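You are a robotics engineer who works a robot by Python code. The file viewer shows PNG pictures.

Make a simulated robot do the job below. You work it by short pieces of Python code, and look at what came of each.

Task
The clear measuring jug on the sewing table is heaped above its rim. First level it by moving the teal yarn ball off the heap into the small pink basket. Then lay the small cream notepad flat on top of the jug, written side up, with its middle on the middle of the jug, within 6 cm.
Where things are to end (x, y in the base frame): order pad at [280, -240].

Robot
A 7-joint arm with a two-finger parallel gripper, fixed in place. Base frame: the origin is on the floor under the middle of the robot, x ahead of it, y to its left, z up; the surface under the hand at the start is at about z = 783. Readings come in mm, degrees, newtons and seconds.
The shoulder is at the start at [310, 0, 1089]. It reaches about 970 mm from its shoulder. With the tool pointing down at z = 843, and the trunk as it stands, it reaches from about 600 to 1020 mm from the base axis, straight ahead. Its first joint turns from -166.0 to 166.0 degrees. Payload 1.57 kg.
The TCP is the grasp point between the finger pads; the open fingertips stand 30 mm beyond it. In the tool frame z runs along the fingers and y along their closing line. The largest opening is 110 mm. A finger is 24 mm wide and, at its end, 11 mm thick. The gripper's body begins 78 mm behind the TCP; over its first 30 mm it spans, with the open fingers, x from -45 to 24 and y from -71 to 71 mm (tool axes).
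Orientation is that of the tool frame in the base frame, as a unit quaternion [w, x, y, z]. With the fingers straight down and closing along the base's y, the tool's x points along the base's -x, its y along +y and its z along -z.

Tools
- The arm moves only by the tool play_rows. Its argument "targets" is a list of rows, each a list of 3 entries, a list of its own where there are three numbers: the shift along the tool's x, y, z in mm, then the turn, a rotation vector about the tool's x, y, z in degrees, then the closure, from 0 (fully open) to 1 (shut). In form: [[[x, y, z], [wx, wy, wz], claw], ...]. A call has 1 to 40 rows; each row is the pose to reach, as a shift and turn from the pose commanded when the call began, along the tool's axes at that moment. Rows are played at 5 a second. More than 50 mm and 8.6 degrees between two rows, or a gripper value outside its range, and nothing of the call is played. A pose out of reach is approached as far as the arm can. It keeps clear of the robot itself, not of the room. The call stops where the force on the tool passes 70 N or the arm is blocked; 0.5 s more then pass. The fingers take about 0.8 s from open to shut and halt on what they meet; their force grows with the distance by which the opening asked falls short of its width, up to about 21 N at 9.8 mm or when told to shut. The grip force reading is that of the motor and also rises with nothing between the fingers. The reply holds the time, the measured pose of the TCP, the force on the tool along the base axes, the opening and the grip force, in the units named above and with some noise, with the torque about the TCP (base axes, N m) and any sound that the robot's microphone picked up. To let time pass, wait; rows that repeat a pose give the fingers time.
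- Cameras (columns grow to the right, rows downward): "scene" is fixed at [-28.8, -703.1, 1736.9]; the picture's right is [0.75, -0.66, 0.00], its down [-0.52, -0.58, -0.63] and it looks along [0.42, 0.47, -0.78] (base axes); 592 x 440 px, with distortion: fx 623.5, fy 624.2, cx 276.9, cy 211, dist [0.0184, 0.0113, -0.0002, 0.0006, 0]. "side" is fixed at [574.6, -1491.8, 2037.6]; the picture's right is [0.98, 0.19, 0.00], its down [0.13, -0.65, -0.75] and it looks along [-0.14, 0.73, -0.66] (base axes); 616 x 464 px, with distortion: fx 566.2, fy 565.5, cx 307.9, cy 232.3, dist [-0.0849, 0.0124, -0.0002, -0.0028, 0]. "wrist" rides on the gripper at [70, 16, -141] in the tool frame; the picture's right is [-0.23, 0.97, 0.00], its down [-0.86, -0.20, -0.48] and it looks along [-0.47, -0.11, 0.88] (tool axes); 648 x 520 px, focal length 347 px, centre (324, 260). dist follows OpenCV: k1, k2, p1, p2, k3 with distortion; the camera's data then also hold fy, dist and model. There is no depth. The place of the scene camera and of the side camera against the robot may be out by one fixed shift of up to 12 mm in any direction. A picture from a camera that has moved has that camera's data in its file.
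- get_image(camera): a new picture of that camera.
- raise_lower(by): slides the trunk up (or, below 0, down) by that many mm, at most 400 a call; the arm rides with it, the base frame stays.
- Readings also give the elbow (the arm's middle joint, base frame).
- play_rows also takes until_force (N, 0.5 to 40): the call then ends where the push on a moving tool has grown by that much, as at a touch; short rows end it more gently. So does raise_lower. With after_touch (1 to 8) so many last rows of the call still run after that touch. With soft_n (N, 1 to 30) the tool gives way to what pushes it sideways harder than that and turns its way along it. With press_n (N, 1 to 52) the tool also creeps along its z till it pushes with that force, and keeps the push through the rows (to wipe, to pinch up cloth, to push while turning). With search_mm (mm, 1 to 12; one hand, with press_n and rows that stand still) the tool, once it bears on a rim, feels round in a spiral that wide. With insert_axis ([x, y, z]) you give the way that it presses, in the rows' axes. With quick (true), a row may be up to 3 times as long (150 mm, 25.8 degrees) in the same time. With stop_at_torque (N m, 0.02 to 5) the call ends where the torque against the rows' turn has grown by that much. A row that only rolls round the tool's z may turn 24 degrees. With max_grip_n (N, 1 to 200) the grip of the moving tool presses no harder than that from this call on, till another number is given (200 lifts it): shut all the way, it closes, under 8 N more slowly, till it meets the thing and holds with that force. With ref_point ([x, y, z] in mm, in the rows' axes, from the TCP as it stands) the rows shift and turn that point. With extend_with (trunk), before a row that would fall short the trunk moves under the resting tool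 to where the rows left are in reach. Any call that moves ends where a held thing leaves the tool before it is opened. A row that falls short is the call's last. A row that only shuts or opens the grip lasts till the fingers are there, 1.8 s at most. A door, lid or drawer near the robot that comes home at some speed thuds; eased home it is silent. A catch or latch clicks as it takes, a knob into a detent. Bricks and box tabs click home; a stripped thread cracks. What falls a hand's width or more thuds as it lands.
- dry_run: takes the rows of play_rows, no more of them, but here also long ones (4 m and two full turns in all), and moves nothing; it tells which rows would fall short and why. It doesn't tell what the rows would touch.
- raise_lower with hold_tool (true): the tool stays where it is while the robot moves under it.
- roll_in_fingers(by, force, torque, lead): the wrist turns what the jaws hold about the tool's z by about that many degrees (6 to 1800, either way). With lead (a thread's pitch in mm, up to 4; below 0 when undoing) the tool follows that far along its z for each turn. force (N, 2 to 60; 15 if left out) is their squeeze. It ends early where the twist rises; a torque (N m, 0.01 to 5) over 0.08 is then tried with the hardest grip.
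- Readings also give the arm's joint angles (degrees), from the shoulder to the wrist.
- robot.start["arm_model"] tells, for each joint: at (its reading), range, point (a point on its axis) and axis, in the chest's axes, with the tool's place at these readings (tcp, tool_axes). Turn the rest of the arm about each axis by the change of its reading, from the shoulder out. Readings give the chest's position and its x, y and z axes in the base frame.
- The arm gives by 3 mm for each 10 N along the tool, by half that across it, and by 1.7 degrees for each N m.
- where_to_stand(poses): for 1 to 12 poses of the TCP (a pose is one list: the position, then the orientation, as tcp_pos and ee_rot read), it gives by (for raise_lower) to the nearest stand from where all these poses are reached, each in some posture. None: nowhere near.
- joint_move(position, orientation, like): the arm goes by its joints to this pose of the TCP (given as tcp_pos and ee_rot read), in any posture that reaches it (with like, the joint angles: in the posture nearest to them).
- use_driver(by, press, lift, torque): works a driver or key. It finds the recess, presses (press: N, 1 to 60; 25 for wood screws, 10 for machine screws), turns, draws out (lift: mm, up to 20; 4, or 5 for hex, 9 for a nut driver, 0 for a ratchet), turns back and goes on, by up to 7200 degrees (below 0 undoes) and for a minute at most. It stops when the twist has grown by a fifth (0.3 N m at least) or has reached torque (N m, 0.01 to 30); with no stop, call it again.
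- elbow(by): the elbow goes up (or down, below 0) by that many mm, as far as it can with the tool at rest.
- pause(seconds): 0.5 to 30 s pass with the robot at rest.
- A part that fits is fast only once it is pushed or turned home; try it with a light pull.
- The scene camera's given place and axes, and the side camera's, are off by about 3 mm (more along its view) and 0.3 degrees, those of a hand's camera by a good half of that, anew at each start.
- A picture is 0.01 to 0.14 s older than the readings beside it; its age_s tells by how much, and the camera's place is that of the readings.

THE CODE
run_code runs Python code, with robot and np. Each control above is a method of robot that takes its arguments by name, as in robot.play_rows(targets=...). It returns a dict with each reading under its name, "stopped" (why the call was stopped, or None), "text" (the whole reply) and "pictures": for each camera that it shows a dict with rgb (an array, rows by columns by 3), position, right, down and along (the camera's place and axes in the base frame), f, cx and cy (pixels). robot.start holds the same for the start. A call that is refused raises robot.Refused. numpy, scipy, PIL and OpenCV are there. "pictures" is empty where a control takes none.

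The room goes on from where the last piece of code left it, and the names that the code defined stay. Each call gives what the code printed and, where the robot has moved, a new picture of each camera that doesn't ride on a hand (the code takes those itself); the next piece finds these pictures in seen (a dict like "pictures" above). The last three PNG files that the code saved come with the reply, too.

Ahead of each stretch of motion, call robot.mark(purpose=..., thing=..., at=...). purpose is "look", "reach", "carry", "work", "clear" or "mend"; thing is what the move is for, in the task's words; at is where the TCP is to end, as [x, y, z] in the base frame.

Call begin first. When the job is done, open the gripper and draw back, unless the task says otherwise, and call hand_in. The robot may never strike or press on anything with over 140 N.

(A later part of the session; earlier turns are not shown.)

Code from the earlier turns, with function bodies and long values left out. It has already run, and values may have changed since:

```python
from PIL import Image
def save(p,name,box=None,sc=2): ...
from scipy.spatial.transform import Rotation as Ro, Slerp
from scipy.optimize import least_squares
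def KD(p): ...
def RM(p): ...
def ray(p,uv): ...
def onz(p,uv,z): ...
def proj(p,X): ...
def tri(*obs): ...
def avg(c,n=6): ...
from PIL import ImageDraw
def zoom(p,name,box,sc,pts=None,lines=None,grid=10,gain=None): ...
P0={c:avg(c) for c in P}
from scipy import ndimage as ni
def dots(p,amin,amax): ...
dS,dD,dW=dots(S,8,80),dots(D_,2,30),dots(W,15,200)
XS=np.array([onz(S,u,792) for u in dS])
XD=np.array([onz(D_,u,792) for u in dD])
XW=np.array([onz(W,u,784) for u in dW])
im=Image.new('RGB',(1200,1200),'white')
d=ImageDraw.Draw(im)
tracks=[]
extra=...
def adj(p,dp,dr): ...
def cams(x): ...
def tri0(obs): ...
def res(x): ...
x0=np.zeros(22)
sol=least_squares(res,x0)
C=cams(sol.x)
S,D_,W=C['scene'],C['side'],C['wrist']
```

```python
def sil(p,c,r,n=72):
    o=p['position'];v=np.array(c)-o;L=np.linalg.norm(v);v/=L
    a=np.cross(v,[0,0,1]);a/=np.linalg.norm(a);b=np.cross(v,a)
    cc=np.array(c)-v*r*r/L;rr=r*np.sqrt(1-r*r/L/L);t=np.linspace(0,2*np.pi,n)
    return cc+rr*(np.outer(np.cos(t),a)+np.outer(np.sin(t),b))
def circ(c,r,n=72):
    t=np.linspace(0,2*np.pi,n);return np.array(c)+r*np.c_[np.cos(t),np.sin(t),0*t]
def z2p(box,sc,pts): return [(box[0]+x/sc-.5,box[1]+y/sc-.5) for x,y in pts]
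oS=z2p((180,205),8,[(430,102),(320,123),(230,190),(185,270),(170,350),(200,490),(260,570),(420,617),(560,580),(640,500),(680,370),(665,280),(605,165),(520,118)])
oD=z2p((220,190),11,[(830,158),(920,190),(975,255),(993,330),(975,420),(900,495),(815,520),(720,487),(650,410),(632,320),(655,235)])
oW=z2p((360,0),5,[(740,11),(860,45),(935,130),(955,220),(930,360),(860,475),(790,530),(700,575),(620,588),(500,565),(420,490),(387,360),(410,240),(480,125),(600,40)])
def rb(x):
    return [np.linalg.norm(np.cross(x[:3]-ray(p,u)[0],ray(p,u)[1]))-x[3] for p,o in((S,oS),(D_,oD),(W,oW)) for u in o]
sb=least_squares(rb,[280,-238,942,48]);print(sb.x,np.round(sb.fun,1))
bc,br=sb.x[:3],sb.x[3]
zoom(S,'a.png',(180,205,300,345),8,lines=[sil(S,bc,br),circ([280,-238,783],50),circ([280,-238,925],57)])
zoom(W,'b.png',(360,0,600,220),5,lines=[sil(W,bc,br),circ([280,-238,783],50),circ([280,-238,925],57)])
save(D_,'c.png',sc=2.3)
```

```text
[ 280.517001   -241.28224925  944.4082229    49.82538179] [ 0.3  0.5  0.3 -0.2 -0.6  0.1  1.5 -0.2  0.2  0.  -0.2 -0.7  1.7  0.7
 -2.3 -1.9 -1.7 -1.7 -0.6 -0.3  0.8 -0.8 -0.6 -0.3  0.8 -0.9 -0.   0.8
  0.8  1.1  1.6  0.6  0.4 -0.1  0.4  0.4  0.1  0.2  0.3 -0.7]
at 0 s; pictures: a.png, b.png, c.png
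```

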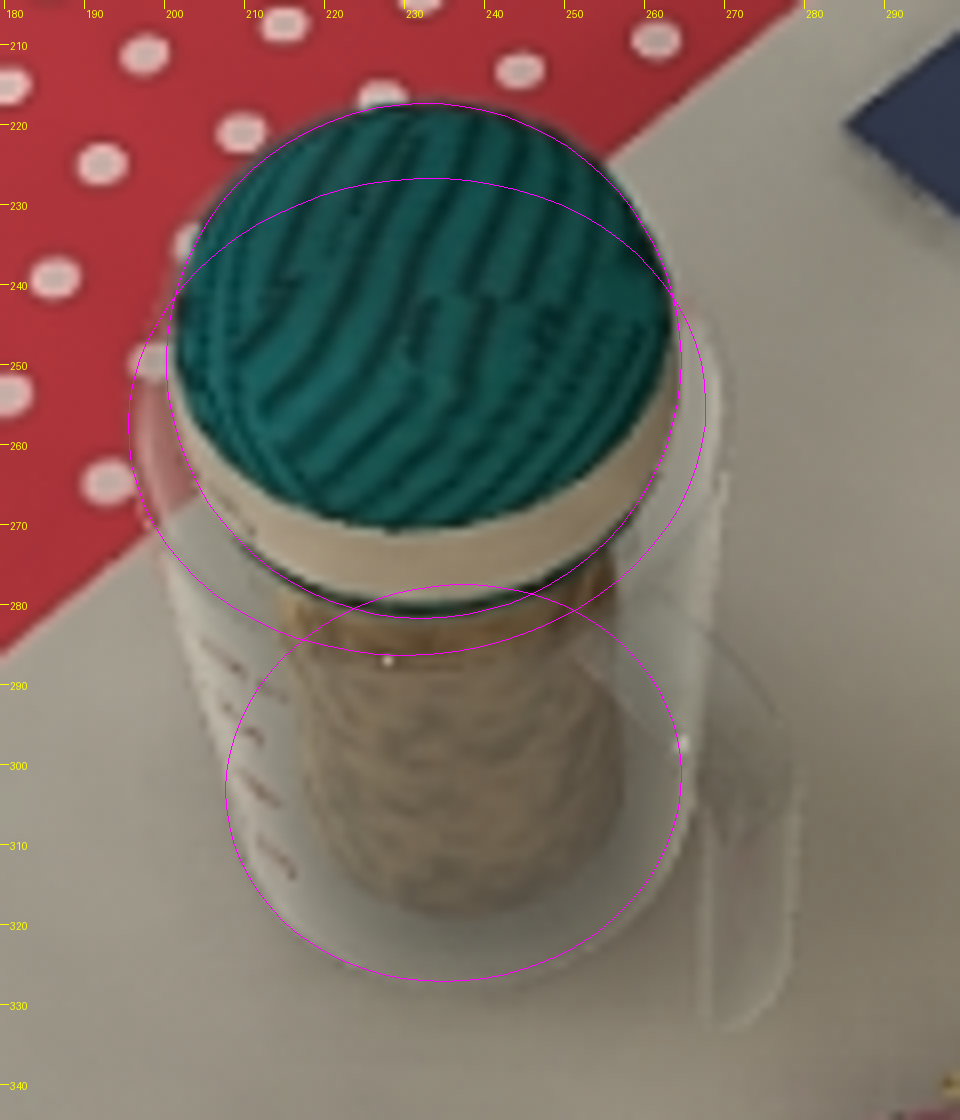

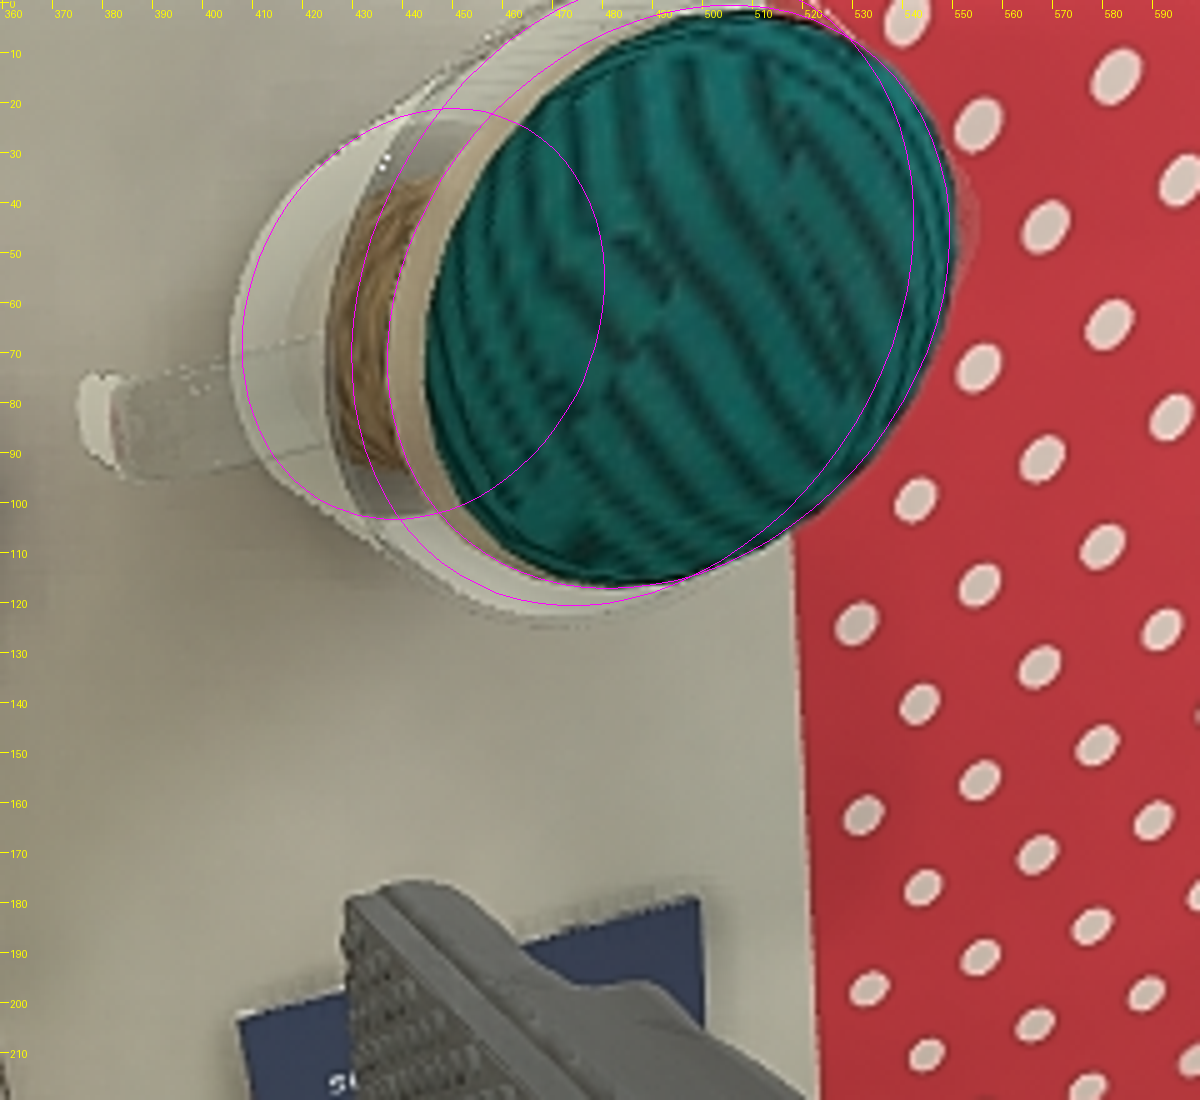

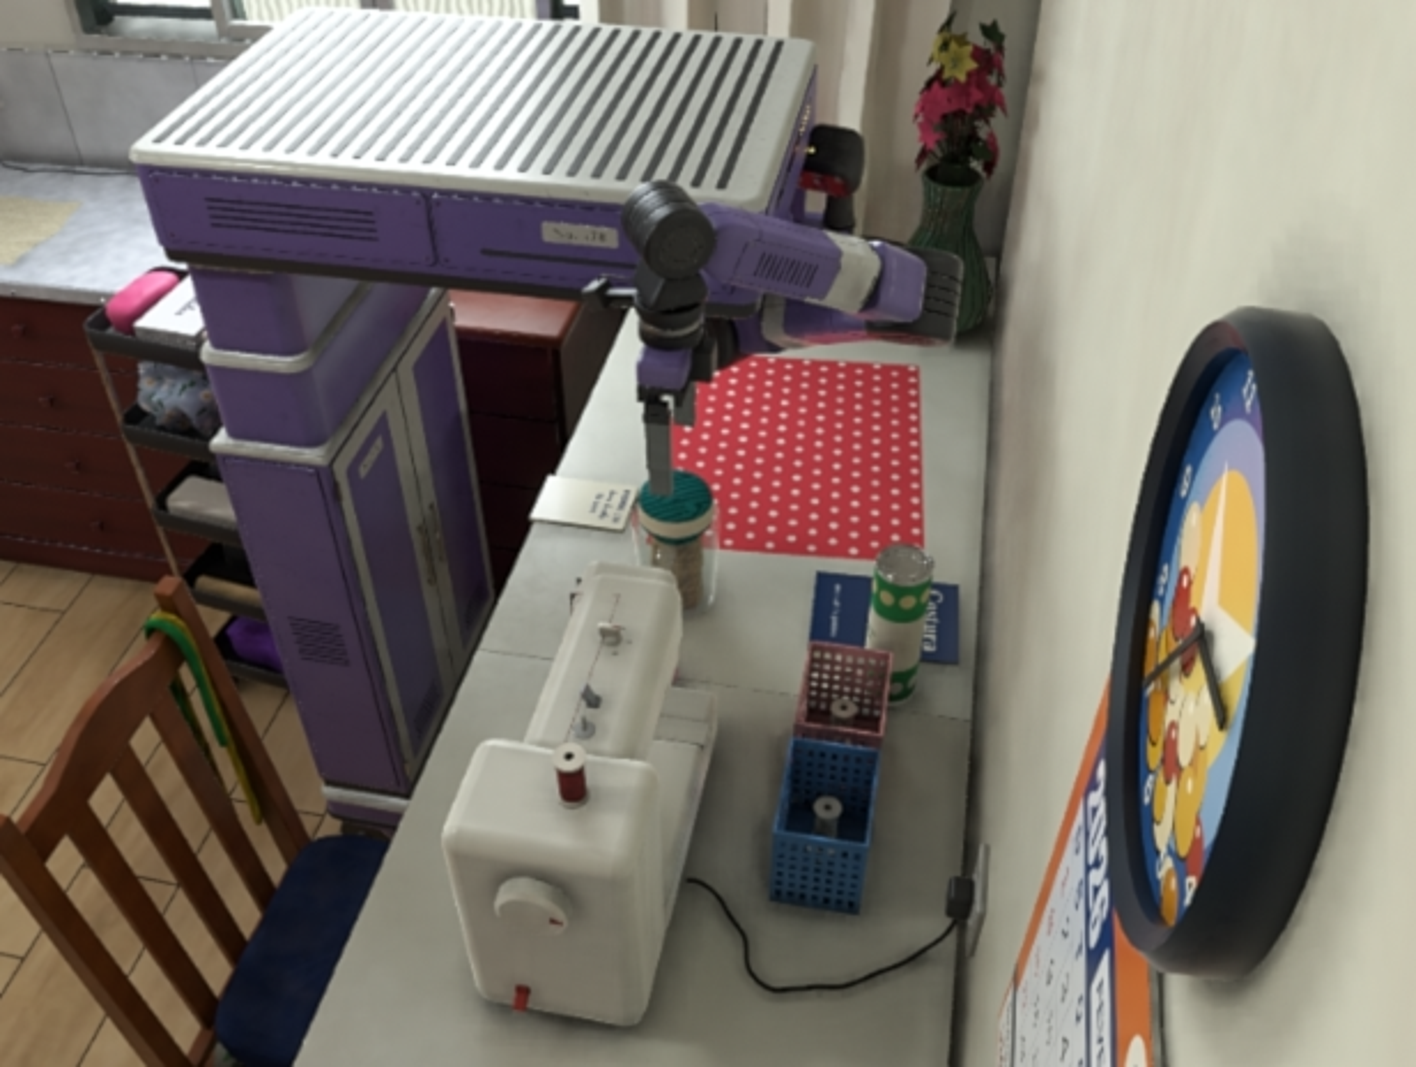

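```python
zoom(S,'a.png',(192,210,276,294),14,grid=5)
zoom(D_,'b.png',(268,198,320,250),20,grid=5)
zoom(S,'c.png',(388,220,514,346),9,grid=5)
print(onz(W,(346,221.5),783),onz(W,(273.5,236.5),783))
# band edges
tS=z2p((180,205),8,[(185,400),(230,455),(300,505),(400,532),(500,518),(590,465),(650,395)])
bS=z2p((180,205),8,[(240,535),(300,575),(410,603),(510,587),(590,545)])
tD=z2p((220,190),11,[(650,335),(700,382),(805,410),(900,392),(965,350)])
bD=z2p((220,190),11,[(680,435),(740,470),(815,486),(890,470),(950,432)])
tW=z2p((360,0),5,[(600,55),(520,115),(460,210),(428,320),(432,430),(470,515),(540,568)])
bW=z2p((360,0),5,[(480,125),(410,240),(387,360),(420,490)])
def fc(obs,x0):
    f=lambda x:[np.linalg.norm(onz(p,u,x[2])[:2]-x[:2])-x[3] for p,o in obs for u in o]
    s=least_squares(f,x0);return s.x.round(1),np.round(s.fun,1)
print(fc(((S,tS),(D_,tD),(W,tW)),[280,-240,950,48]))
print(fc(((S,bS),(D_,bD),(W,bW)),[280,-240,930,48]))
```

```text
[ 481.05885337 -417.87891979  783.        ] [ 480.09089287 -548.16243795  783.        ]
(array([ 280.3, -242.6,  959.8,   47.6]), array([ 0.7, -0.5,  0. ,  1.1,  0.8, -0.7, -0.5, -1.2, -0.8,  0.5, -0.3,
       -0.2, -0.5,  0.6,  0.1, -0.1,  0.1,  0.5,  0.2]))
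(array([ 280.2, -242.9,  934.1,   47.3]), array([ 0.5,  0.1,  0.3, -0.2, -0.4, -2. , -0.7,  1.8,  0.4, -1.1,  0.6,
        0.1, -0. ,  0.6]))
at 0 s; pictures: a.png, b.png, c.png
```

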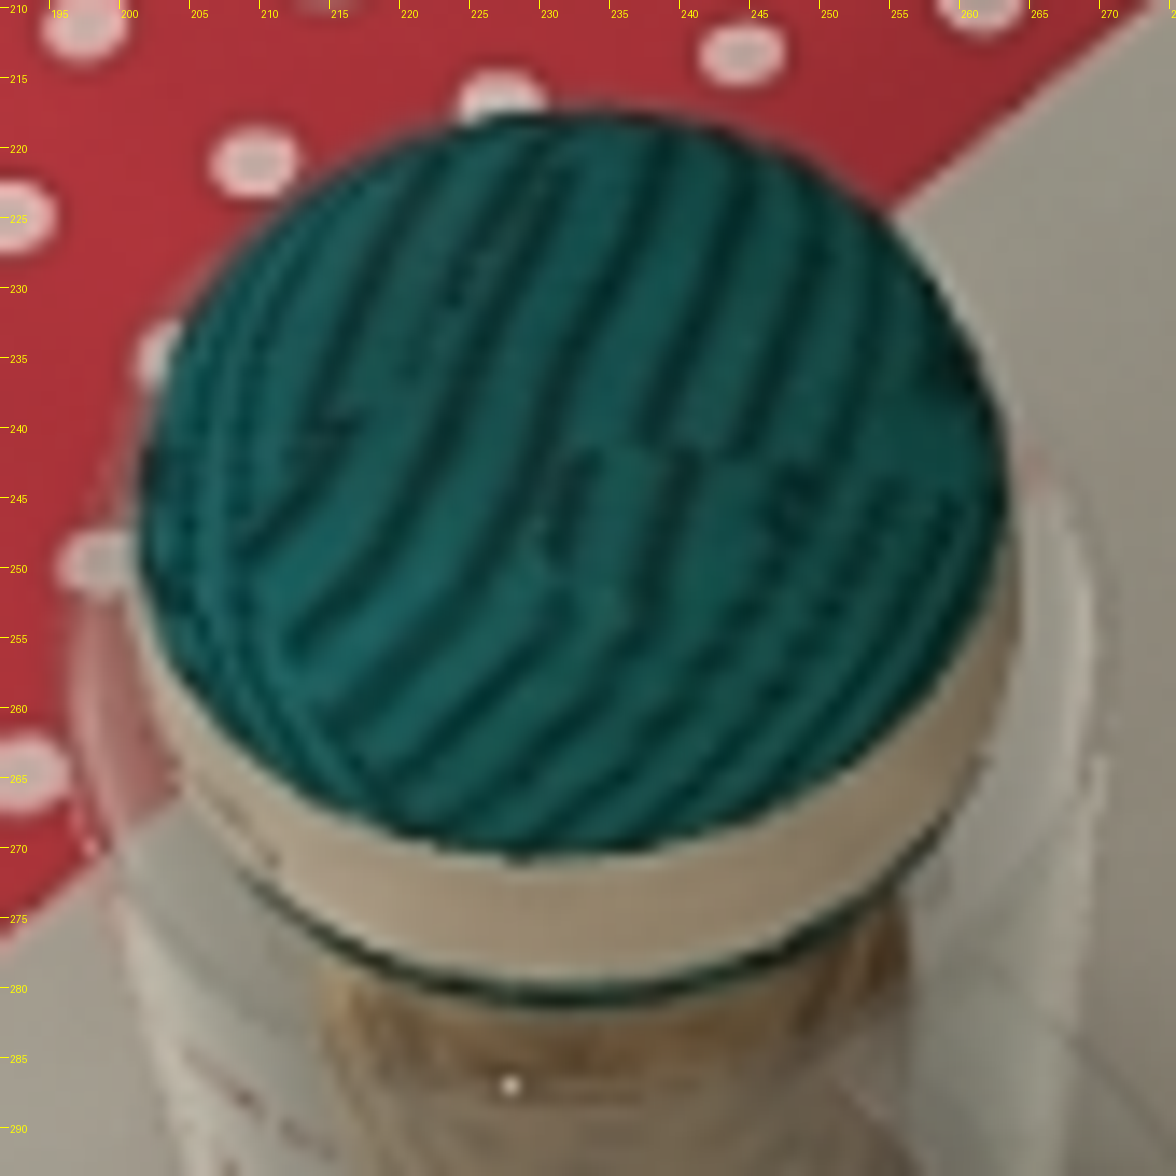

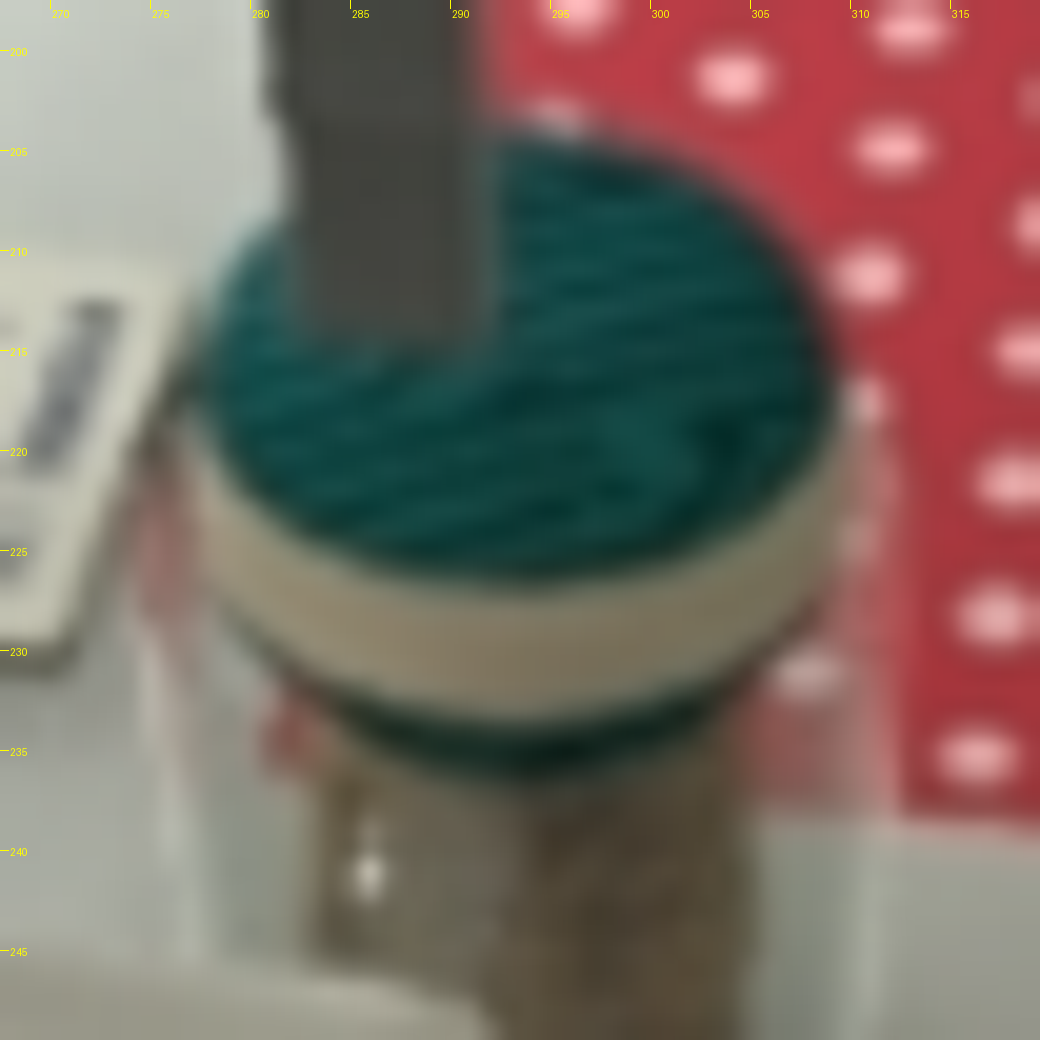

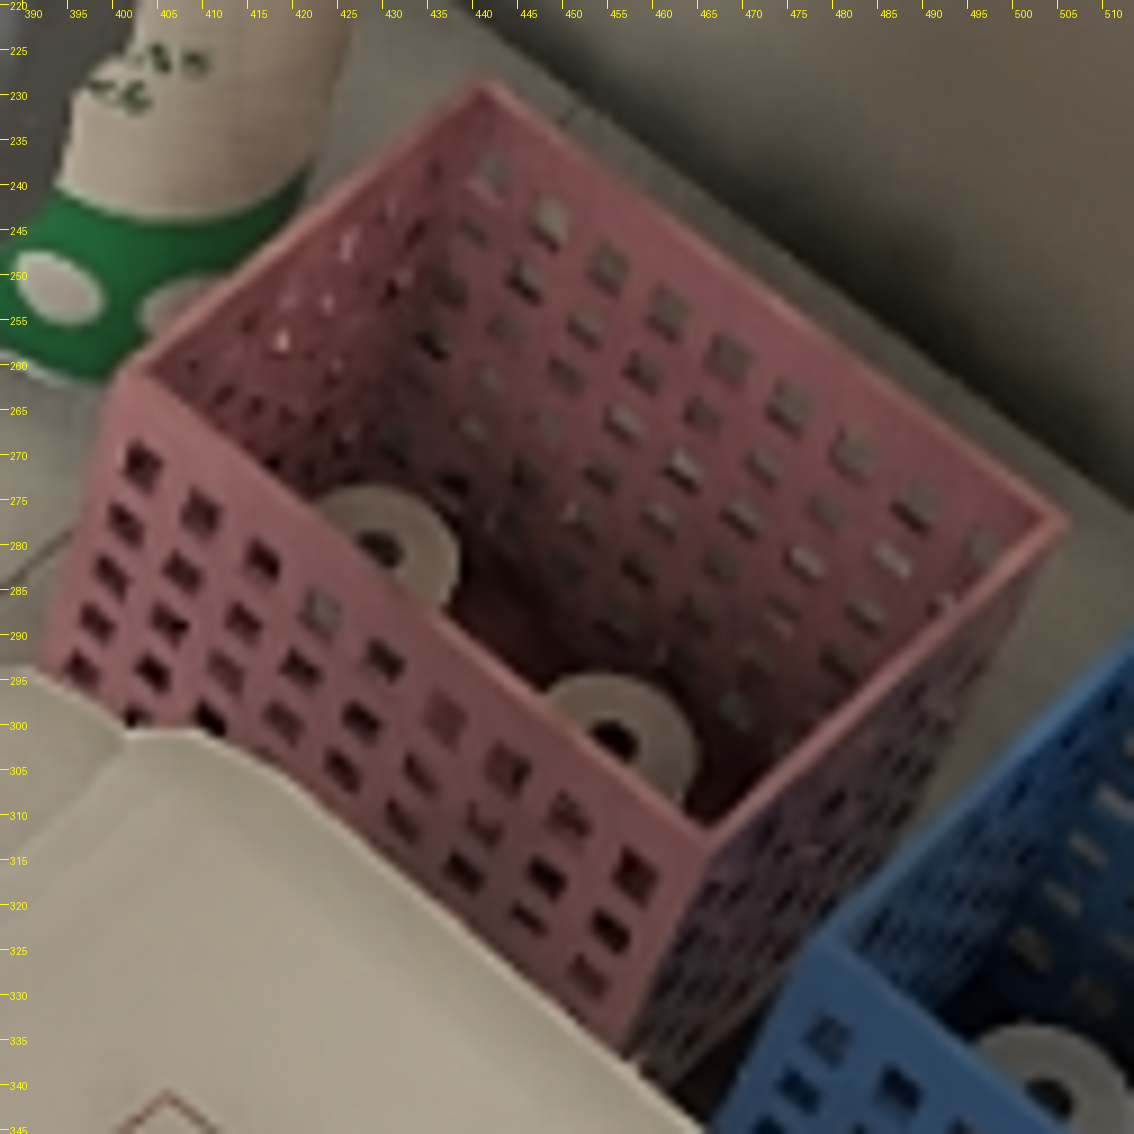

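```python
def samp(p,X,ch=1):
    uv=proj(p,X.reshape(-1,3));return ni.map_coordinates(p['rgb'][...,ch].astype(float),[uv[:,1],uv[:,0]],order=1).reshape(X.shape[:-1])
def ncc(a,b):
    a=a-ni.gaussian_filter(a,4);b=b-ni.gaussian_filter(b,4);return (a*b).sum()/np.sqrt((a*a).sum()*(b*b).sum())
g=np.arange(-40,40.1,.7);gx,gy=np.meshgrid(g,g);rr=np.hypot(gx,gy);m=rr<38
def surf(c,n,a=49):
    return np.dstack([280.3+gx,-242.5+gy,947+c*np.clip(1-(rr/a)**n,0,1)**(1/n)])
out=[]
for n in[2,2.3,2.6,3,3.5,4]:
    row=[]
    for c in range(28,56):
        X=surf(c,n);a=samp(S,X);b=ni.gaussian_filter(samp(W,X),.8)
        a=(a-ni.gaussian_filter(a,4))[m];b=(b-ni.gaussian_filter(b,4))[m]
        row.append(((a*b).sum()/np.sqrt((a*a).sum()*(b*b).sum()),c,n))
    print(max(row));out+=row
_,c,n=max(out);X=surf(c,n)
Image.fromarray(np.clip(np.hstack([samp(S,X),samp(W,X),samp(D_,X)])*2.3,0,255).astype(np.uint8)).resize((1380,460),Image.BICUBIC).save('a.png')
for nm,u in zip('ABCD',z2p((388,220),9,[(142,374),(706,830),(1043,520),(487,94)])):print(nm,onz(S,u,913).round(1))
for nm,u in zip('ABCD',z2p((388,220),9,[(115,372),(708,853),(1070,520),(484,74)])):print(nm,onz(S,u,913).round(1))
```

```text
(np.float64(0.9561374100541593), 41, 2)
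(np.float64(0.9658411379189547), 38, 2.3)
(np.float64(0.9698594949023133), 37, 2.6)
(np.float64(0.9693940636916878), 35, 3)
(np.float64(0.9618319052523321), 34, 3.5)
(np.float64(0.9516196143448669), 33, 4)
A [ 482.3 -420.9  913. ]
B [ 482.9 -543.7  913. ]
C [ 575.6 -544.4  913. ]
D [ 576.7 -421.9  913. ]
A [ 479.1 -417.5  913. ]
B [ 479.7 -546.6  913. ]
C [ 579.1 -547.5  913. ]
D [ 579.9 -418.6  913. ]
at 0 s; pictures: a.png
```

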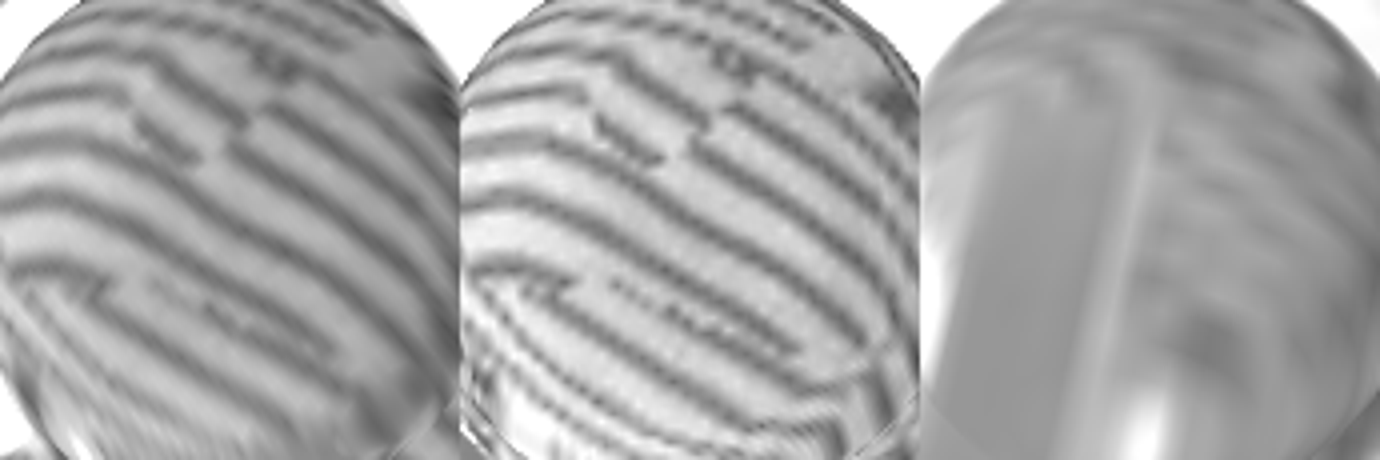

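```python
AM=robot.start['arm_model'];q0=np.array(AM['at']);lim=np.array(AM['range']);PT=np.array(AM['point']);AX=np.array(AM['axis']);AX/=np.linalg.norm(AX,axis=1)[:,None]
CH=np.array(robot.start['chest position'])
def fk(q,h=0):
    R=np.eye(3);t=CH+[0,0,h];ps=[];ax=[]
    for i in range(7):
        ps.append(R@PT[i]+t);ax.append(R@AX[i])
        Ri=Ro.from_rotvec(AX[i]*np.radians(q[i]-q0[i])).as_matrix()
        t=t+R@(PT[i]-Ri@PT[i]);R=R@Ri
    return R@np.array(AM['tcp'])+t,R@np.array(AM['tool_axes']).T,np.array(ps),np.array(ax)
def ik(q,p,R,h=0,it=30):
    q=np.array(q,float)
    for k in range(it):
        t,Rt,ps,ax=fk(q,h);e=np.r_[(p-t)/300,Ro.from_matrix(R@Rt.T).as_rotvec()]
        if np.linalg.norm(e)<1e-4:break
        J=np.vstack([np.cross(ax,t-ps).T/300,ax.T]);free=np.ones(7)
        for _ in range(3):
            Jf=J*free;dq=np.degrees(Jf.T@np.linalg.solve(Jf@Jf.T+1e-4*np.eye(6),e))
            bad=((q+dq<lim[:,0])&(q<=lim[:,0]+.01))|((q+dq>lim[:,1])&(q>=lim[:,1]-.01))
            if not bad.any():break
            free[bad]=0
        q=np.clip(q+dq*min(1,10/max(abs(dq).max(),1e-9)),lim[:,0],lim[:,1])
    return q,np.linalg.norm(e)*300
Rd=np.diag([-1.,1,-1])
def ori(yaw=0,tilt=0): # tilt>0: fingers swing toward the camera side (camera goes up)
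    return Ro.from_euler('z',yaw,degrees=True).as_matrix()@Rd@Ro.from_euler('y',tilt,degrees=True).as_matrix()
def quat(R):
    x=Ro.from_matrix(R).as_quat();return [float(x[3]),*map(float,x[:3])]
def q2R(q):return Ro.from_quat([q[1],q[2],q[3],q[0]]).as_matrix()
print(ori(0,90).round(2))
print(fk(q0)[2].round())
def pose(p,R):return [*map(float,p),*quat(R)]
for nm,ps in {'ballside':[pose([300,-242,948],ori(0,80))],'ball30':[pose([300,-232,948],ori(30,80))],'basket':[pose([529,-482,930],ori(0,-10))],'pad':[pose([105,-82,814],ori())],'jug':[pose([280,-240,955],ori()),pose([280,-240,1000],ori())],'padup':[pose([105,-82,980],ori())]}.items():
    print(nm,robot.where_to_stand(poses=ps)['text'])
print('machine',tri((S,(406.5,341.5)),(W,(134.3,184.3)),(D_,(268.3,258))))
print([onz(W,u,1075).round() for u in[(220,222),(247,200),(264,160),(240,88),(0,277),(180,232)]])
print('lever',tri((S,(325,325)),(W,(303,121))))
print(robot.dry_run(targets=[[[0,100,100],[0,30,0],0]]))
```

```text
[[-0.  0. -1.]
 [ 0.  1.  0.]
 [ 1.  0. -0.]]
[[ 3.090e+02 -1.000e+00  1.188e+03]
 [ 3.090e+02 -1.000e+00  1.088e+03]
 [ 3.890e+02 -6.300e+01  1.142e+03]
 [ 5.500e+02 -2.270e+02  1.283e+03]
 [ 4.920e+02 -3.030e+02  1.347e+03]
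 [ 3.170e+02 -4.180e+02  1.443e+03]
 [ 3.170e+02 -4.180e+02  1.373e+03]]
ballside by: 0.0
ball30 by: 100.0
basket by: 0.0
pad by: 200.0
jug by: 300.0
padup by: None
machine (array([ 289. , -557.1, 1089.2]), [0.4, 1.3, 1.4])
[array([ 337., -511., 1075.]), array([ 324., -484., 1075.]), array([ 297., -461., 1075.]), array([ 247., -462., 1075.]), array([ 343., -723., 1075.]), array([ 338., -547., 1075.])]
lever (array([ 289.8, -434.9,  958. ]), [0.5, 0.5])
{'stopped': None, 'text': 'every row is in reach', 'every row is in reach': '', 'pictures': {}}
at 0 s; pictures: scene, side
```

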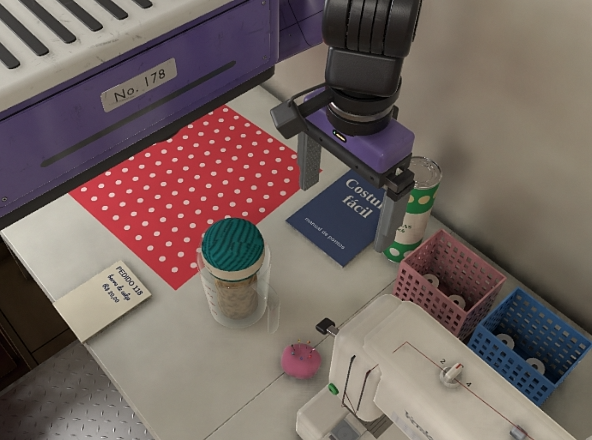

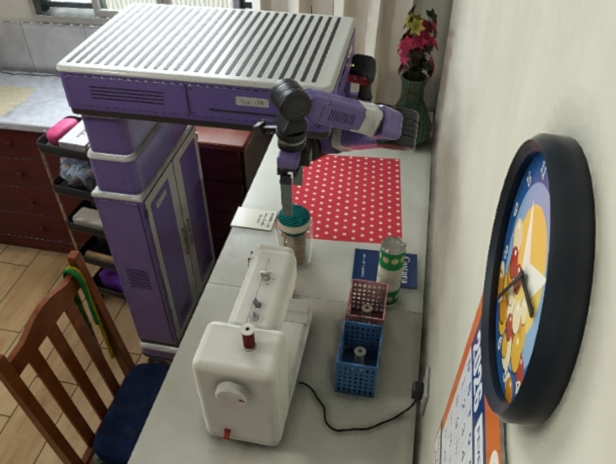

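```python
print('beam',onz(S,(274,77),1188).round(),onz(S,(0,230),1188).round())
o,d=ray(D_,(419,128));print('elbow edge',o+d*(-227-o[1])/d[1])
o,d=ray(D_,(270,100));print('wrist edge',o+d*(-440-o[1])/d[1])
for a in(94,120,135,147):
    q=q0.copy();q[3]=a;ps=fk(q)[2];print(a,np.linalg.norm(ps[5]-ps[1]))
rng=np.random.default_rng(0)
def sols(p,R,h,n=120):
    out=[]
    for i in range(n):
        q,e=ik(rng.uniform(lim[:,0],lim[:,1]),np.array(p,float),R,h,60)
        if e<.5 and not any(abs(q-o).max()<18 for o in out):out.append(q)
    return out
def show(nm,p,R,h):
    print(nm,p,h)
    for q in sorted(sols(p,R,h),key=lambda q:q[0]):
        if q[1]>0 and q[5]<0: print('  ',q.round().astype(int),'elbow',fk(q,h)[2][3].round().astype(int))
show('ball+x',[302,-242,950],ori(0,80),300)
show('ball-x',[258,-242,950],ori(0,-80),200)
show('basket',[529,-482,930],ori(0,0),300)
show('pad',[105,-82,814],ori(0,0),340)
show('jug',[280,-240,955],ori(0,0),340)
```

```text
beam [ 406. -198. 1188.] [   7. -194. 1188.]
elbow edge [ 607.10900009 -227.         1289.48815937]
wrist edge [ 279.40251011 -440.         1446.81605128]
94 547.5710580748521
120 427.53175505774993
135 348.13495646378635
147 280.5420400805854
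ball+x [302, -242, 950] 300
   [ -57   17  120  101  -95 -115  -87] elbow [ 389   61 1019]
   [ -21   50  126  101 -125  -76  -73] elbow [ 581   68 1127]
   [   3   72  142  101 -162  -56  -44] elbow [ 660  -40 1239]
   [  84   75 -147  101   97 -111   28] elbow [ 367 -358 1261]
ball-x [258, -242, 950] 200
   [ 100   86  139  109 -110 -115  148] elbow [ 219 -370 1236]
basket [529, -482, 930] 300
   [  21   53   81   88  -52  -96 -104] elbow [ 583 -146 1163]
   [  26   83  116   88  -83  -64 -117] elbow [ 633 -195 1324]
   [  33   35   50   88  -28 -110  -87] elbow [ 494 -154 1089]
   [  43  102  147   88 -114  -36 -112] elbow [ 574 -273 1438]
   [  58   27   11   88   -5 -115  -70] elbow [ 413 -180 1066]
   [  91  101 -143   88  110  -39  -17] elbow [ 328 -382 1429]
   [  97   34  -47   88   26 -111  -45] elbow [ 309 -237 1086]
   [109  50 -78  88  49 -98 -29] elbow [ 246 -294 1149]
pad [105, -82, 814] 340
   [-128   58 -143  119   33  -70  -85] elbow [ 100  226 1201]
   [-105   44 -142  119   26  -83 -108] elbow [ 222  229 1134]
   [ -85   35 -146  119   19  -89 -124] elbow [ 304  192 1097]
   [ 59  43 142 119 -25 -84 153] elbow [ 409 -217 1128]
   [ 97  65 147 119 -34 -62 116] elbow [ 248 -330 1241]
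jug [280, -240, 955] 340
   [-164   38 -126  138   32 -109  -51] elbow [  90   30 1115]
   [ -13   31  130  138  -26 -115 -132] elbow [ 484    9 1088]
   [   8   48  125  138  -39 -102 -154] elbow [ 572  -70 1158]
   [  24   66  128  138  -46  -85 -172] elbow [ 608 -166 1253]
   [ 40  83 137 138 -48 -67 171] elbow [ 581 -261 1356]
   [ 151   86 -138  138   48  -64   -1] elbow [ -11 -204 1371]
at 0 s; pictures: none, as the robot has not moved
```

```python
T0=np.array(robot.start['tcp_pos']);R0=q2R(robot.start['ee_rot'])
# finger front face rectified (tool x=+12)
ys=np.arange(-95,95,.2);zs=np.arange(-60,40,.2);Y,Z=np.meshgrid(ys,zs)
X=T0+np.dstack([0*Y+12,Y,Z])@R0.T
im=np.dstack([samp(W,X,c) for c in range(3)]).astype(np.uint8);im=Image.fromarray(im);d=ImageDraw.Draw(im)
for y in(-75,-66,-55,55,66,75):d.line([(y+95)*5,0,(y+95)*5,500],fill='yellow');d.text(((y+95)*5,0),str(y))
for z in(-30,0,10,20,30):d.line([0,(z+60)*5,950,(z+60)*5],fill='cyan');d.text((0,(z+60)*5),str(z))
im.resize((1425,750)).save('a.png')
zoom(S,'b.png',(265,80,425,260),7)
def path(keys,n):
    # keys: list of (p,R); piecewise
    out=[]
    for (p0,Ra),(p1,Rb) in zip(keys[:-1],keys[1:]):
        sl=Slerp([0,1],Ro.from_matrix([Ra,Rb]))
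        for t in np.linspace(0,1,n+1)[1:]:out.append((np.array(p0)*(1-t)+np.array(p1)*t,sl(t).as_matrix()))
    return out
def sim(q,ps,h,every=4):
    for i,(p,R) in enumerate(ps):
        q,e=ik(q,p,R,h)
        if i%every==every-1 or i==len(ps)-1:
            f=fk(q,h);print(i,np.round(p).astype(int),q.round().astype(int),'el',f[2][3].round().astype(int),'wr',f[2][5].round().astype(int),round(e,1))
    return q
q=q0.copy()
for h in np.linspace(0,340,20):q,e=ik(q,T0,R0,h)
print(q.round(),fk(q,340)[2][3]);qh=q
BC=np.array([280.3,-242.3,947.])
for yaw in(-90,-75):
    Rg=ori(yaw,-70);pg=BC-20*Rg[:,2];Rr=ori(-180,20);pr=np.array([529.4,-482.5,910])-20*Rr[:,2]
    print(yaw)
    sim(qh,path([(T0,R0),(pg-70*Rg[:,2]+[0,0,30],Rg),(pg,Rg),(pg+[0,0,70],Rg),(pr+[0,0,80],Rr),(pr,Rr),(pr+[0,0,80],Rr),([400,-330,1010],ori(-180,15)),([105,-82,900],ori(-180,0)),([105,-82,814],ori(-180,0)),([110,-180,970],ori(-180,0)),([280,-240,965],ori(-180,0))],8),340)
```

```text
[  33.   91.   88.  122.  -92.  -91. -155.] [ 608.26654654 -240.63048002 1434.05479397]
-90
3 [ 299 -288 1104] [  58   86  127  147  -40 -109 -172] el [ 486 -337 1378] wr [ 195 -200 1267] 57.9
7 [ 280 -158 1008] [  99   83  147  147  -38 -115 -172] el [ 231 -368 1348] wr [ 159  -68 1202] 184.7
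11 [ 280 -191  981] [  96   83  147  147  -36 -115 -172] el [ 249 -372 1352] wr [ 162  -79 1203] 178.0
15 [ 280 -224  954] [  99   76  147  133  -36 -115 -172] el [ 231 -356 1307] wr [ 123  -85 1131] 168.9
19 [ 280 -224  989] [  97   82  147  141  -37 -115 -172] el [ 244 -370 1347] wr [ 144  -93 1175] 163.0
23 [ 280 -224 1024] [  95   88  147  147  -36 -115 -172] el [ 255 -378 1382] wr [ 162  -99 1211] 155.9
27 [ 401 -353 1016] [ 20  98 142 139  -9 -47 -57] el [ 661 -151 1454] wr [ 422 -228 1224] 0.0
31 [ 523 -482 1009] [ 50 107 147  97 -89 -48  36] el [ 531 -302 1511] wr [ 440 -482 1237] 0.0
35 [ 523 -482  969] [ 50 101 147  93 -85 -49  35] el [ 535 -307 1473] wr [ 440 -482 1197] 0.0
39 [ 523 -482  929] [ 51  96 147  89 -82 -49  34] el [ 536 -310 1434] wr [ 440 -482 1157] 0.0
43 [ 523 -482  969] [ 49 101 145  93 -84 -50  35] el [ 541 -304 1469] wr [ 440 -482 1197] 0.0
47 [ 523 -482 1009] [ 48 106 143  97 -87 -51  37] el [ 544 -295 1502] wr [ 440 -482 1237] 0.0
51 [ 461 -406 1009] [ 48 109 144 115 -77 -51  18] el [ 542 -291 1522] wr [ 388 -406 1241] 0.0
55 [ 400 -330 1010] [ 48 108 142 129 -67 -54   0] el [ 539 -295 1517] wr [ 337 -330 1245] 0.0
59 [ 252 -206  955] [ 60  86 141 140 -49 -69 -31] el [ 478 -341 1374] wr [ 221 -206 1196] 0.0
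63 [105 -82 900] [ 79  60 136 133 -37 -83 -49] el [ 342 -317 1213] wr [ 105  -82 1143] 0.0
67 [105 -82 857] [ 79  57 140 126 -34 -78 -47] el [ 341 -306 1199] wr [ 105  -82 1100] 0.0
71 [105 -82 814] [ 80  55 142 119 -31 -74 -46] el [ 339 -295 1184] wr [ 105  -82 1057] 0.0
75 [ 108 -131  892] [ 77  65 136 129 -41 -76 -43] el [ 360 -332 1242] wr [ 108 -131 1135] 0.0
79 [ 110 -180  970] [ 73  75 127 136 -53 -77 -38] el [ 384 -358 1310] wr [ 110 -180 1213] 0.0
83 [ 195 -210  968] [ 59  83 134 140 -49 -69 -30] el [ 477 -337 1353] wr [ 195 -210 1211] 0.0
87 [ 280 -240  965] [ 47  91 141 139 -48 -58 -18] el [ 550 -299 1408] wr [ 280 -240 1208] 0.0
-75
3 [ 288 -289 1104] [  56   82  120  147  -46 -115 -172] el [ 494 -328 1353] wr [ 184 -206 1284] 35.5
7 [ 258 -161 1008] [  94   78  147  139  -39 -115 -172] el [ 261 -365 1318] wr [ 144  -88 1158] 165.0
11 [ 267 -192  981] [  94   76  147  133  -38 -115 -172] el [ 264 -360 1303] wr [ 132  -98 1130] 149.1
15 [ 275 -224  954] [  93   73  147  127  -37 -115 -172] el [ 270 -355 1286] wr [ 122 -110 1101] 137.4
19 [ 275 -224  989] [  91   79  147  135  -37 -115 -172] el [ 283 -369 1325] wr [ 142 -117 1145] 136.6
23 [ 275 -224 1024] [  89   85  147  142  -37 -115 -172] el [ 297 -379 1363] wr [ 161 -122 1185] 134.5
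27 [ 399 -353 1016] [ 16  90 138 141 -11 -62 -54] el [ 668 -132 1399] wr [ 393 -219 1219] 0.0
31 [ 523 -482 1009] [ 50 107 147  97 -89 -48  36] el [ 531 -302 1511] wr [ 440 -482 1237] 0.0
35 [ 523 -482  969] [ 50 101 147  93 -85 -49  35] el [ 535 -307 1473] wr [ 440 -482 1197] 0.0
39 [ 523 -482  929] [ 51  96 147  89 -82 -49  34] el [ 536 -310 1434] wr [ 440 -482 1157] 0.0
43 [ 523 -482  969] [ 49 101 145  93 -84 -50  35] el [ 541 -304 1469] wr [ 440 -482 1197] 0.0
47 [ 523 -482 1009] [ 48 106 143  97 -87 -51  37] el [ 544 -295 1502] wr [ 440 -482 1237] 0.0
51 [ 461 -406 1009] [ 48 109 144 115 -77 -51  18] el [ 542 -291 1522] wr [ 388 -406 1241] 0.0
55 [ 400 -330 1010] [ 48 108 142 129 -67 -54   0] el [ 539 -295 1517] wr [ 337 -330 1245] 0.0
59 [ 252 -206  955] [ 60  86 141 140 -49 -69 -31] el [ 478 -341 1374] wr [ 221 -206 1196] 0.0
63 [105 -82 900] [ 79  60 136 133 -37 -83 -49] el [ 342 -317 1213] wr [ 105  -82 1143] 0.0
67 [105 -82 857] [ 79  57 140 126 -34 -78 -47] el [ 341 -306 1199] wr [ 105  -82 1100] 0.0
71 [105 -82 814] [ 80  55 142 119 -31 -74 -46] el [ 339 -295 1184] wr [ 105  -82 1057] 0.0
75 [ 108 -131  892] [ 77  65 136 129 -41 -76 -43] el [ 360 -332 1242] wr [ 108 -131 1135] 0.0
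79 [ 110 -180  970] [ 73  75 127 136 -53 -77 -38] el [ 384 -358 1310] wr [ 110 -180 1213] 0.0
83 [ 195 -210  968] [ 59  83 134 140 -49 -69 -30] el [ 477 -337 1353] wr [ 195 -210 1211] 0.0
87 [ 280 -240  965] [ 47  91 141 139 -48 -58 -18] el [ 550 -299 1408] wr [ 280 -240 1208] 0.0
at 0 s; pictures: a.png, b.png
```

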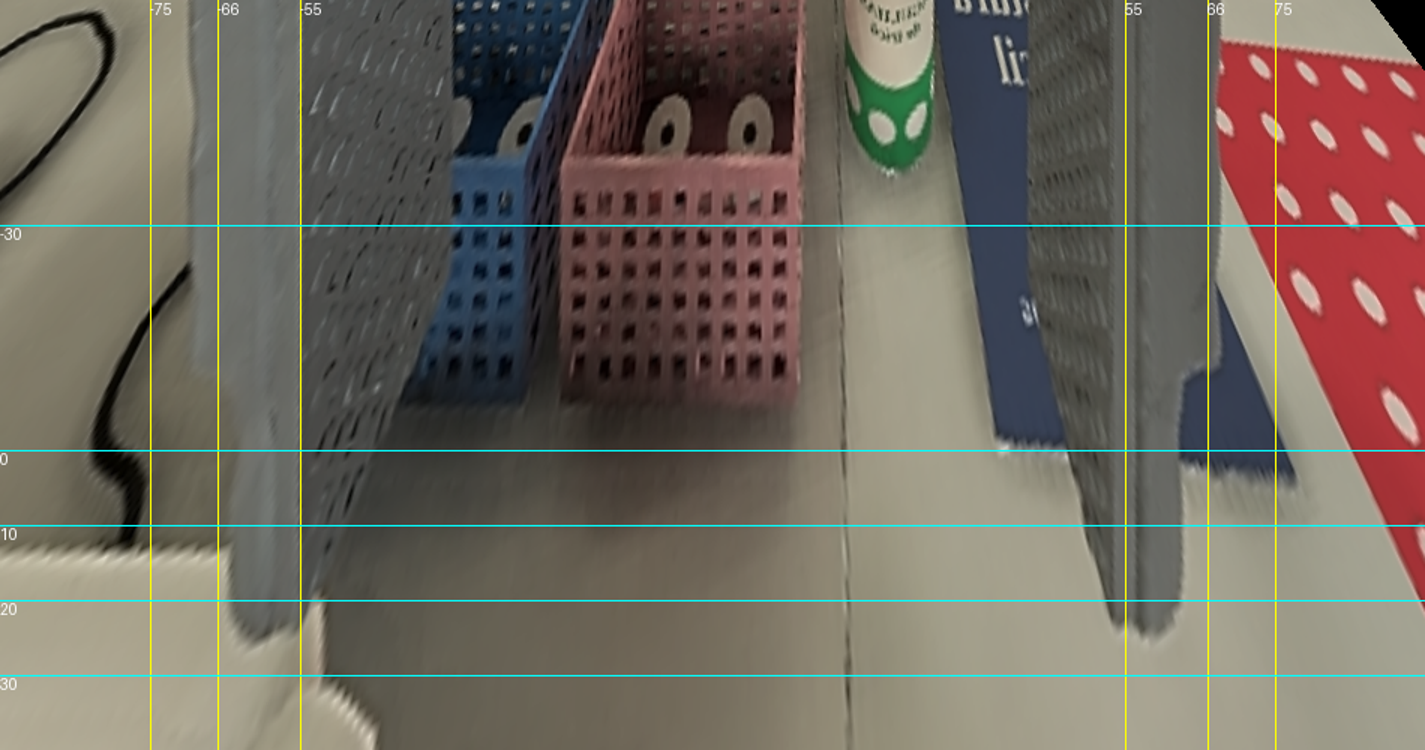

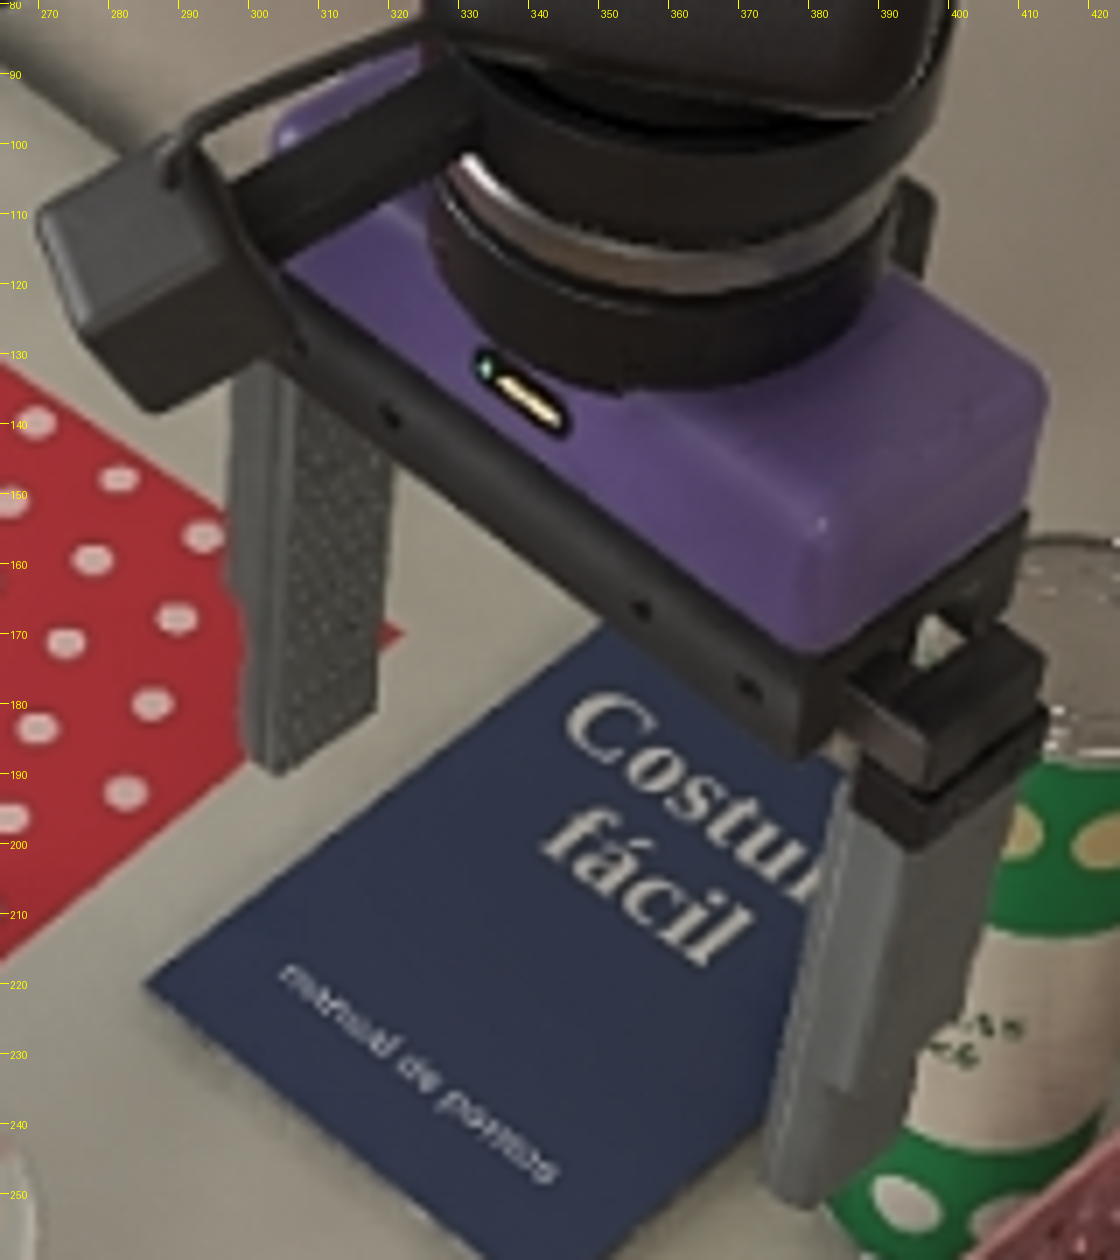

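```python
def elbow_ik(q,p,R,h,j3):
    # IK with joint 3 fixed, no limits on wrist
    q=np.array(q,float);q[2]=j3;idx=[0,1,3,4,5,6]
    for k in range(60):
        t,Rt,ps,ax=fk(q,h);e=np.r_[(p-t)/300,Ro.from_matrix(R@Rt.T).as_rotvec()]
        if np.linalg.norm(e)<1e-4:break
        J=np.vstack([np.cross(ax,t-ps).T/300,ax.T])[:,idx]
        dq=np.degrees(np.linalg.solve(J.T@J+1e-4*np.eye(6),J.T@e));q[idx]+=dq*min(1,10/abs(dq).max())
    return q,np.linalg.norm(e)*300
for az in range(0,360,30):  # azimuth of the wrist from the ball
    Rg=ori(az,70);pg=BC-20*Rg[:,2];print('az',az)
    for j3 in(90,120,145):
        q,e=elbow_ik([60,60,j3,110,-60,-70,0],pg,Rg,340,j3);f=fk(q,340)
        if q[5]>0:q[4]+=180;q[5]*=-1;q[6]+=180
        print('   ',((q+180)%360-180).round().astype(int),'el',f[2][3].round().astype(int),'wr',f[2][5].round().astype(int),round(e))
```

```text
az 0
    [ -49   -7   90  103  -73 -143  -91] el [ 306  -62 1050] wr [ 563 -282 1087] 81
    [-43  28 120 103 -93 -99 -85] el [ 450   86 1083] wr [ 528 -243 1037] 1
    [   6   74  145  103 -159  -45  -46] el [ 662  -62 1292] wr [ 527 -242 1037] 0
az 30
    [  13   -2   90  143  -30 -100  128] el [ 286  -35 1047] wr [ 243 -265 1294] 533
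    [  32   42  120  142    5 -100   72] el [ 494 -156 1130] wr [ 171 -198 1232] 503
    [  49   56  145  137   20 -121   50] el [ 488 -241 1189] wr [ 178 -109 1138] 442
az 60
    [  33    2   90  145   19 -111  120] el [ 297  -39 1047] wr [ 169 -226 1301] 439
    [  53   46  120  138    4 -131   49] el [ 441 -232 1152] wr [ 113 -163 1215] 418
    [  70   56  145  133   -2 -142   22] el [ 391 -289 1189] wr [ 143  -67 1118] 330
az 90
    [  42   -8   90  142   63 -108  132] el [ 243    7 1051] wr [ 109 -195 1290] 333
    [  64   43  120  131    2 -149   42] el [ 389 -237 1137] wr [  67 -135 1180] 294
    [  80   53  145  128  -19 -152    6] el [ 337 -288 1176] wr [ 124  -37 1090] 190
az 120
    [  54   -4   90  132   81 -116  123] el [ 262    0 1048] wr [  46 -172 1247] 240
    [  68   35  120  117   25 -154   62] el [ 355 -199 1103] wr [  24 -120 1113] 151
    [  76   48  145  120  -17 -154    8] el [ 351 -263 1152] wr [ 113  -41 1053] 71
az 150
    [  55   -6   90  115   88 -122  108] el [ 256    8 1049] wr [  -1 -187 1158] 145
    [  62   29  120  105   20 -154   50] el [ 360 -167 1086] wr [  22 -153 1047] 51
    [ 103   68  145  110  -74 -117  -28] el [ 213 -331 1259] wr [  66 -119 1037] 0
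az 180
    [  48   -1   90   96   71 -137   80] el [ 276  -21 1047] wr [  24 -250 1047] 25
    [  75   49  120   97  -60 -141  -17] el [ 347 -277 1165] wr [  33 -242 1037] 0
    [ 103   76  145   97  -98 -101  -26] el [ 209 -351 1308] wr [  33 -242 1037] 0
az 210
    [  66   31   90   84  -37 -154   -6] el [ 354 -196 1101] wr [  66 -366 1037] 0
    [  77   59  120   84  -90 -125  -29] el [ 351 -319 1218] wr [  66 -366 1037] 0
    [  95   78  145   84 -116  -97  -22] el [ 257 -365 1319] wr [  66 -366 1037] 0
az 240
    [  61   40   90   75  -74 -142  -35] el [ 394 -232 1135] wr [ 157 -456 1037] 0
    [  69   63  120   75 -107 -116  -35] el [ 398 -320 1236] wr [ 157 -456 1037] 0
    [  84   78  145   75 -132  -95  -23] el [ 329 -367 1317] wr [ 157 -456 1037] 0
az 270
    [  48   41   90   72  -90 -131  -50] el [ 450 -213 1142] wr [ 280 -489 1037] 0
    [  55   63  120   72 -119 -107  -43] el [ 471 -292 1239] wr [ 280 -489 1037] 0
    [  69   77  145   72 -145  -91  -28] el [ 418 -351 1316] wr [ 280 -489 1037] 0
az 300
    [  27   37   90   78  -96 -123  -64] el [ 495 -140 1123] wr [ 404 -456 1037] 0
    [  36   62  120   78 -126  -96  -53] el [ 554 -219 1230] wr [ 404 -456 1037] 0
    [  52   78  145   78 -155  -80  -34] el [ 519 -303 1318] wr [ 404 -456 1037] 0
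az 330
    [  -4   22   90   89  -88 -121  -76] el [ 457  -30 1076] wr [ 494 -366 1037] 0
    [  10   56  120   89 -123  -84  -66] el [ 605  -88 1201] wr [ 494 -366 1037] 0
    [  31   78  145   89 -161  -64  -39] el [ 611 -210 1316] wr [ 494 -366 1037] 0
at 0 s; pictures: none, as the robot has not moved
```

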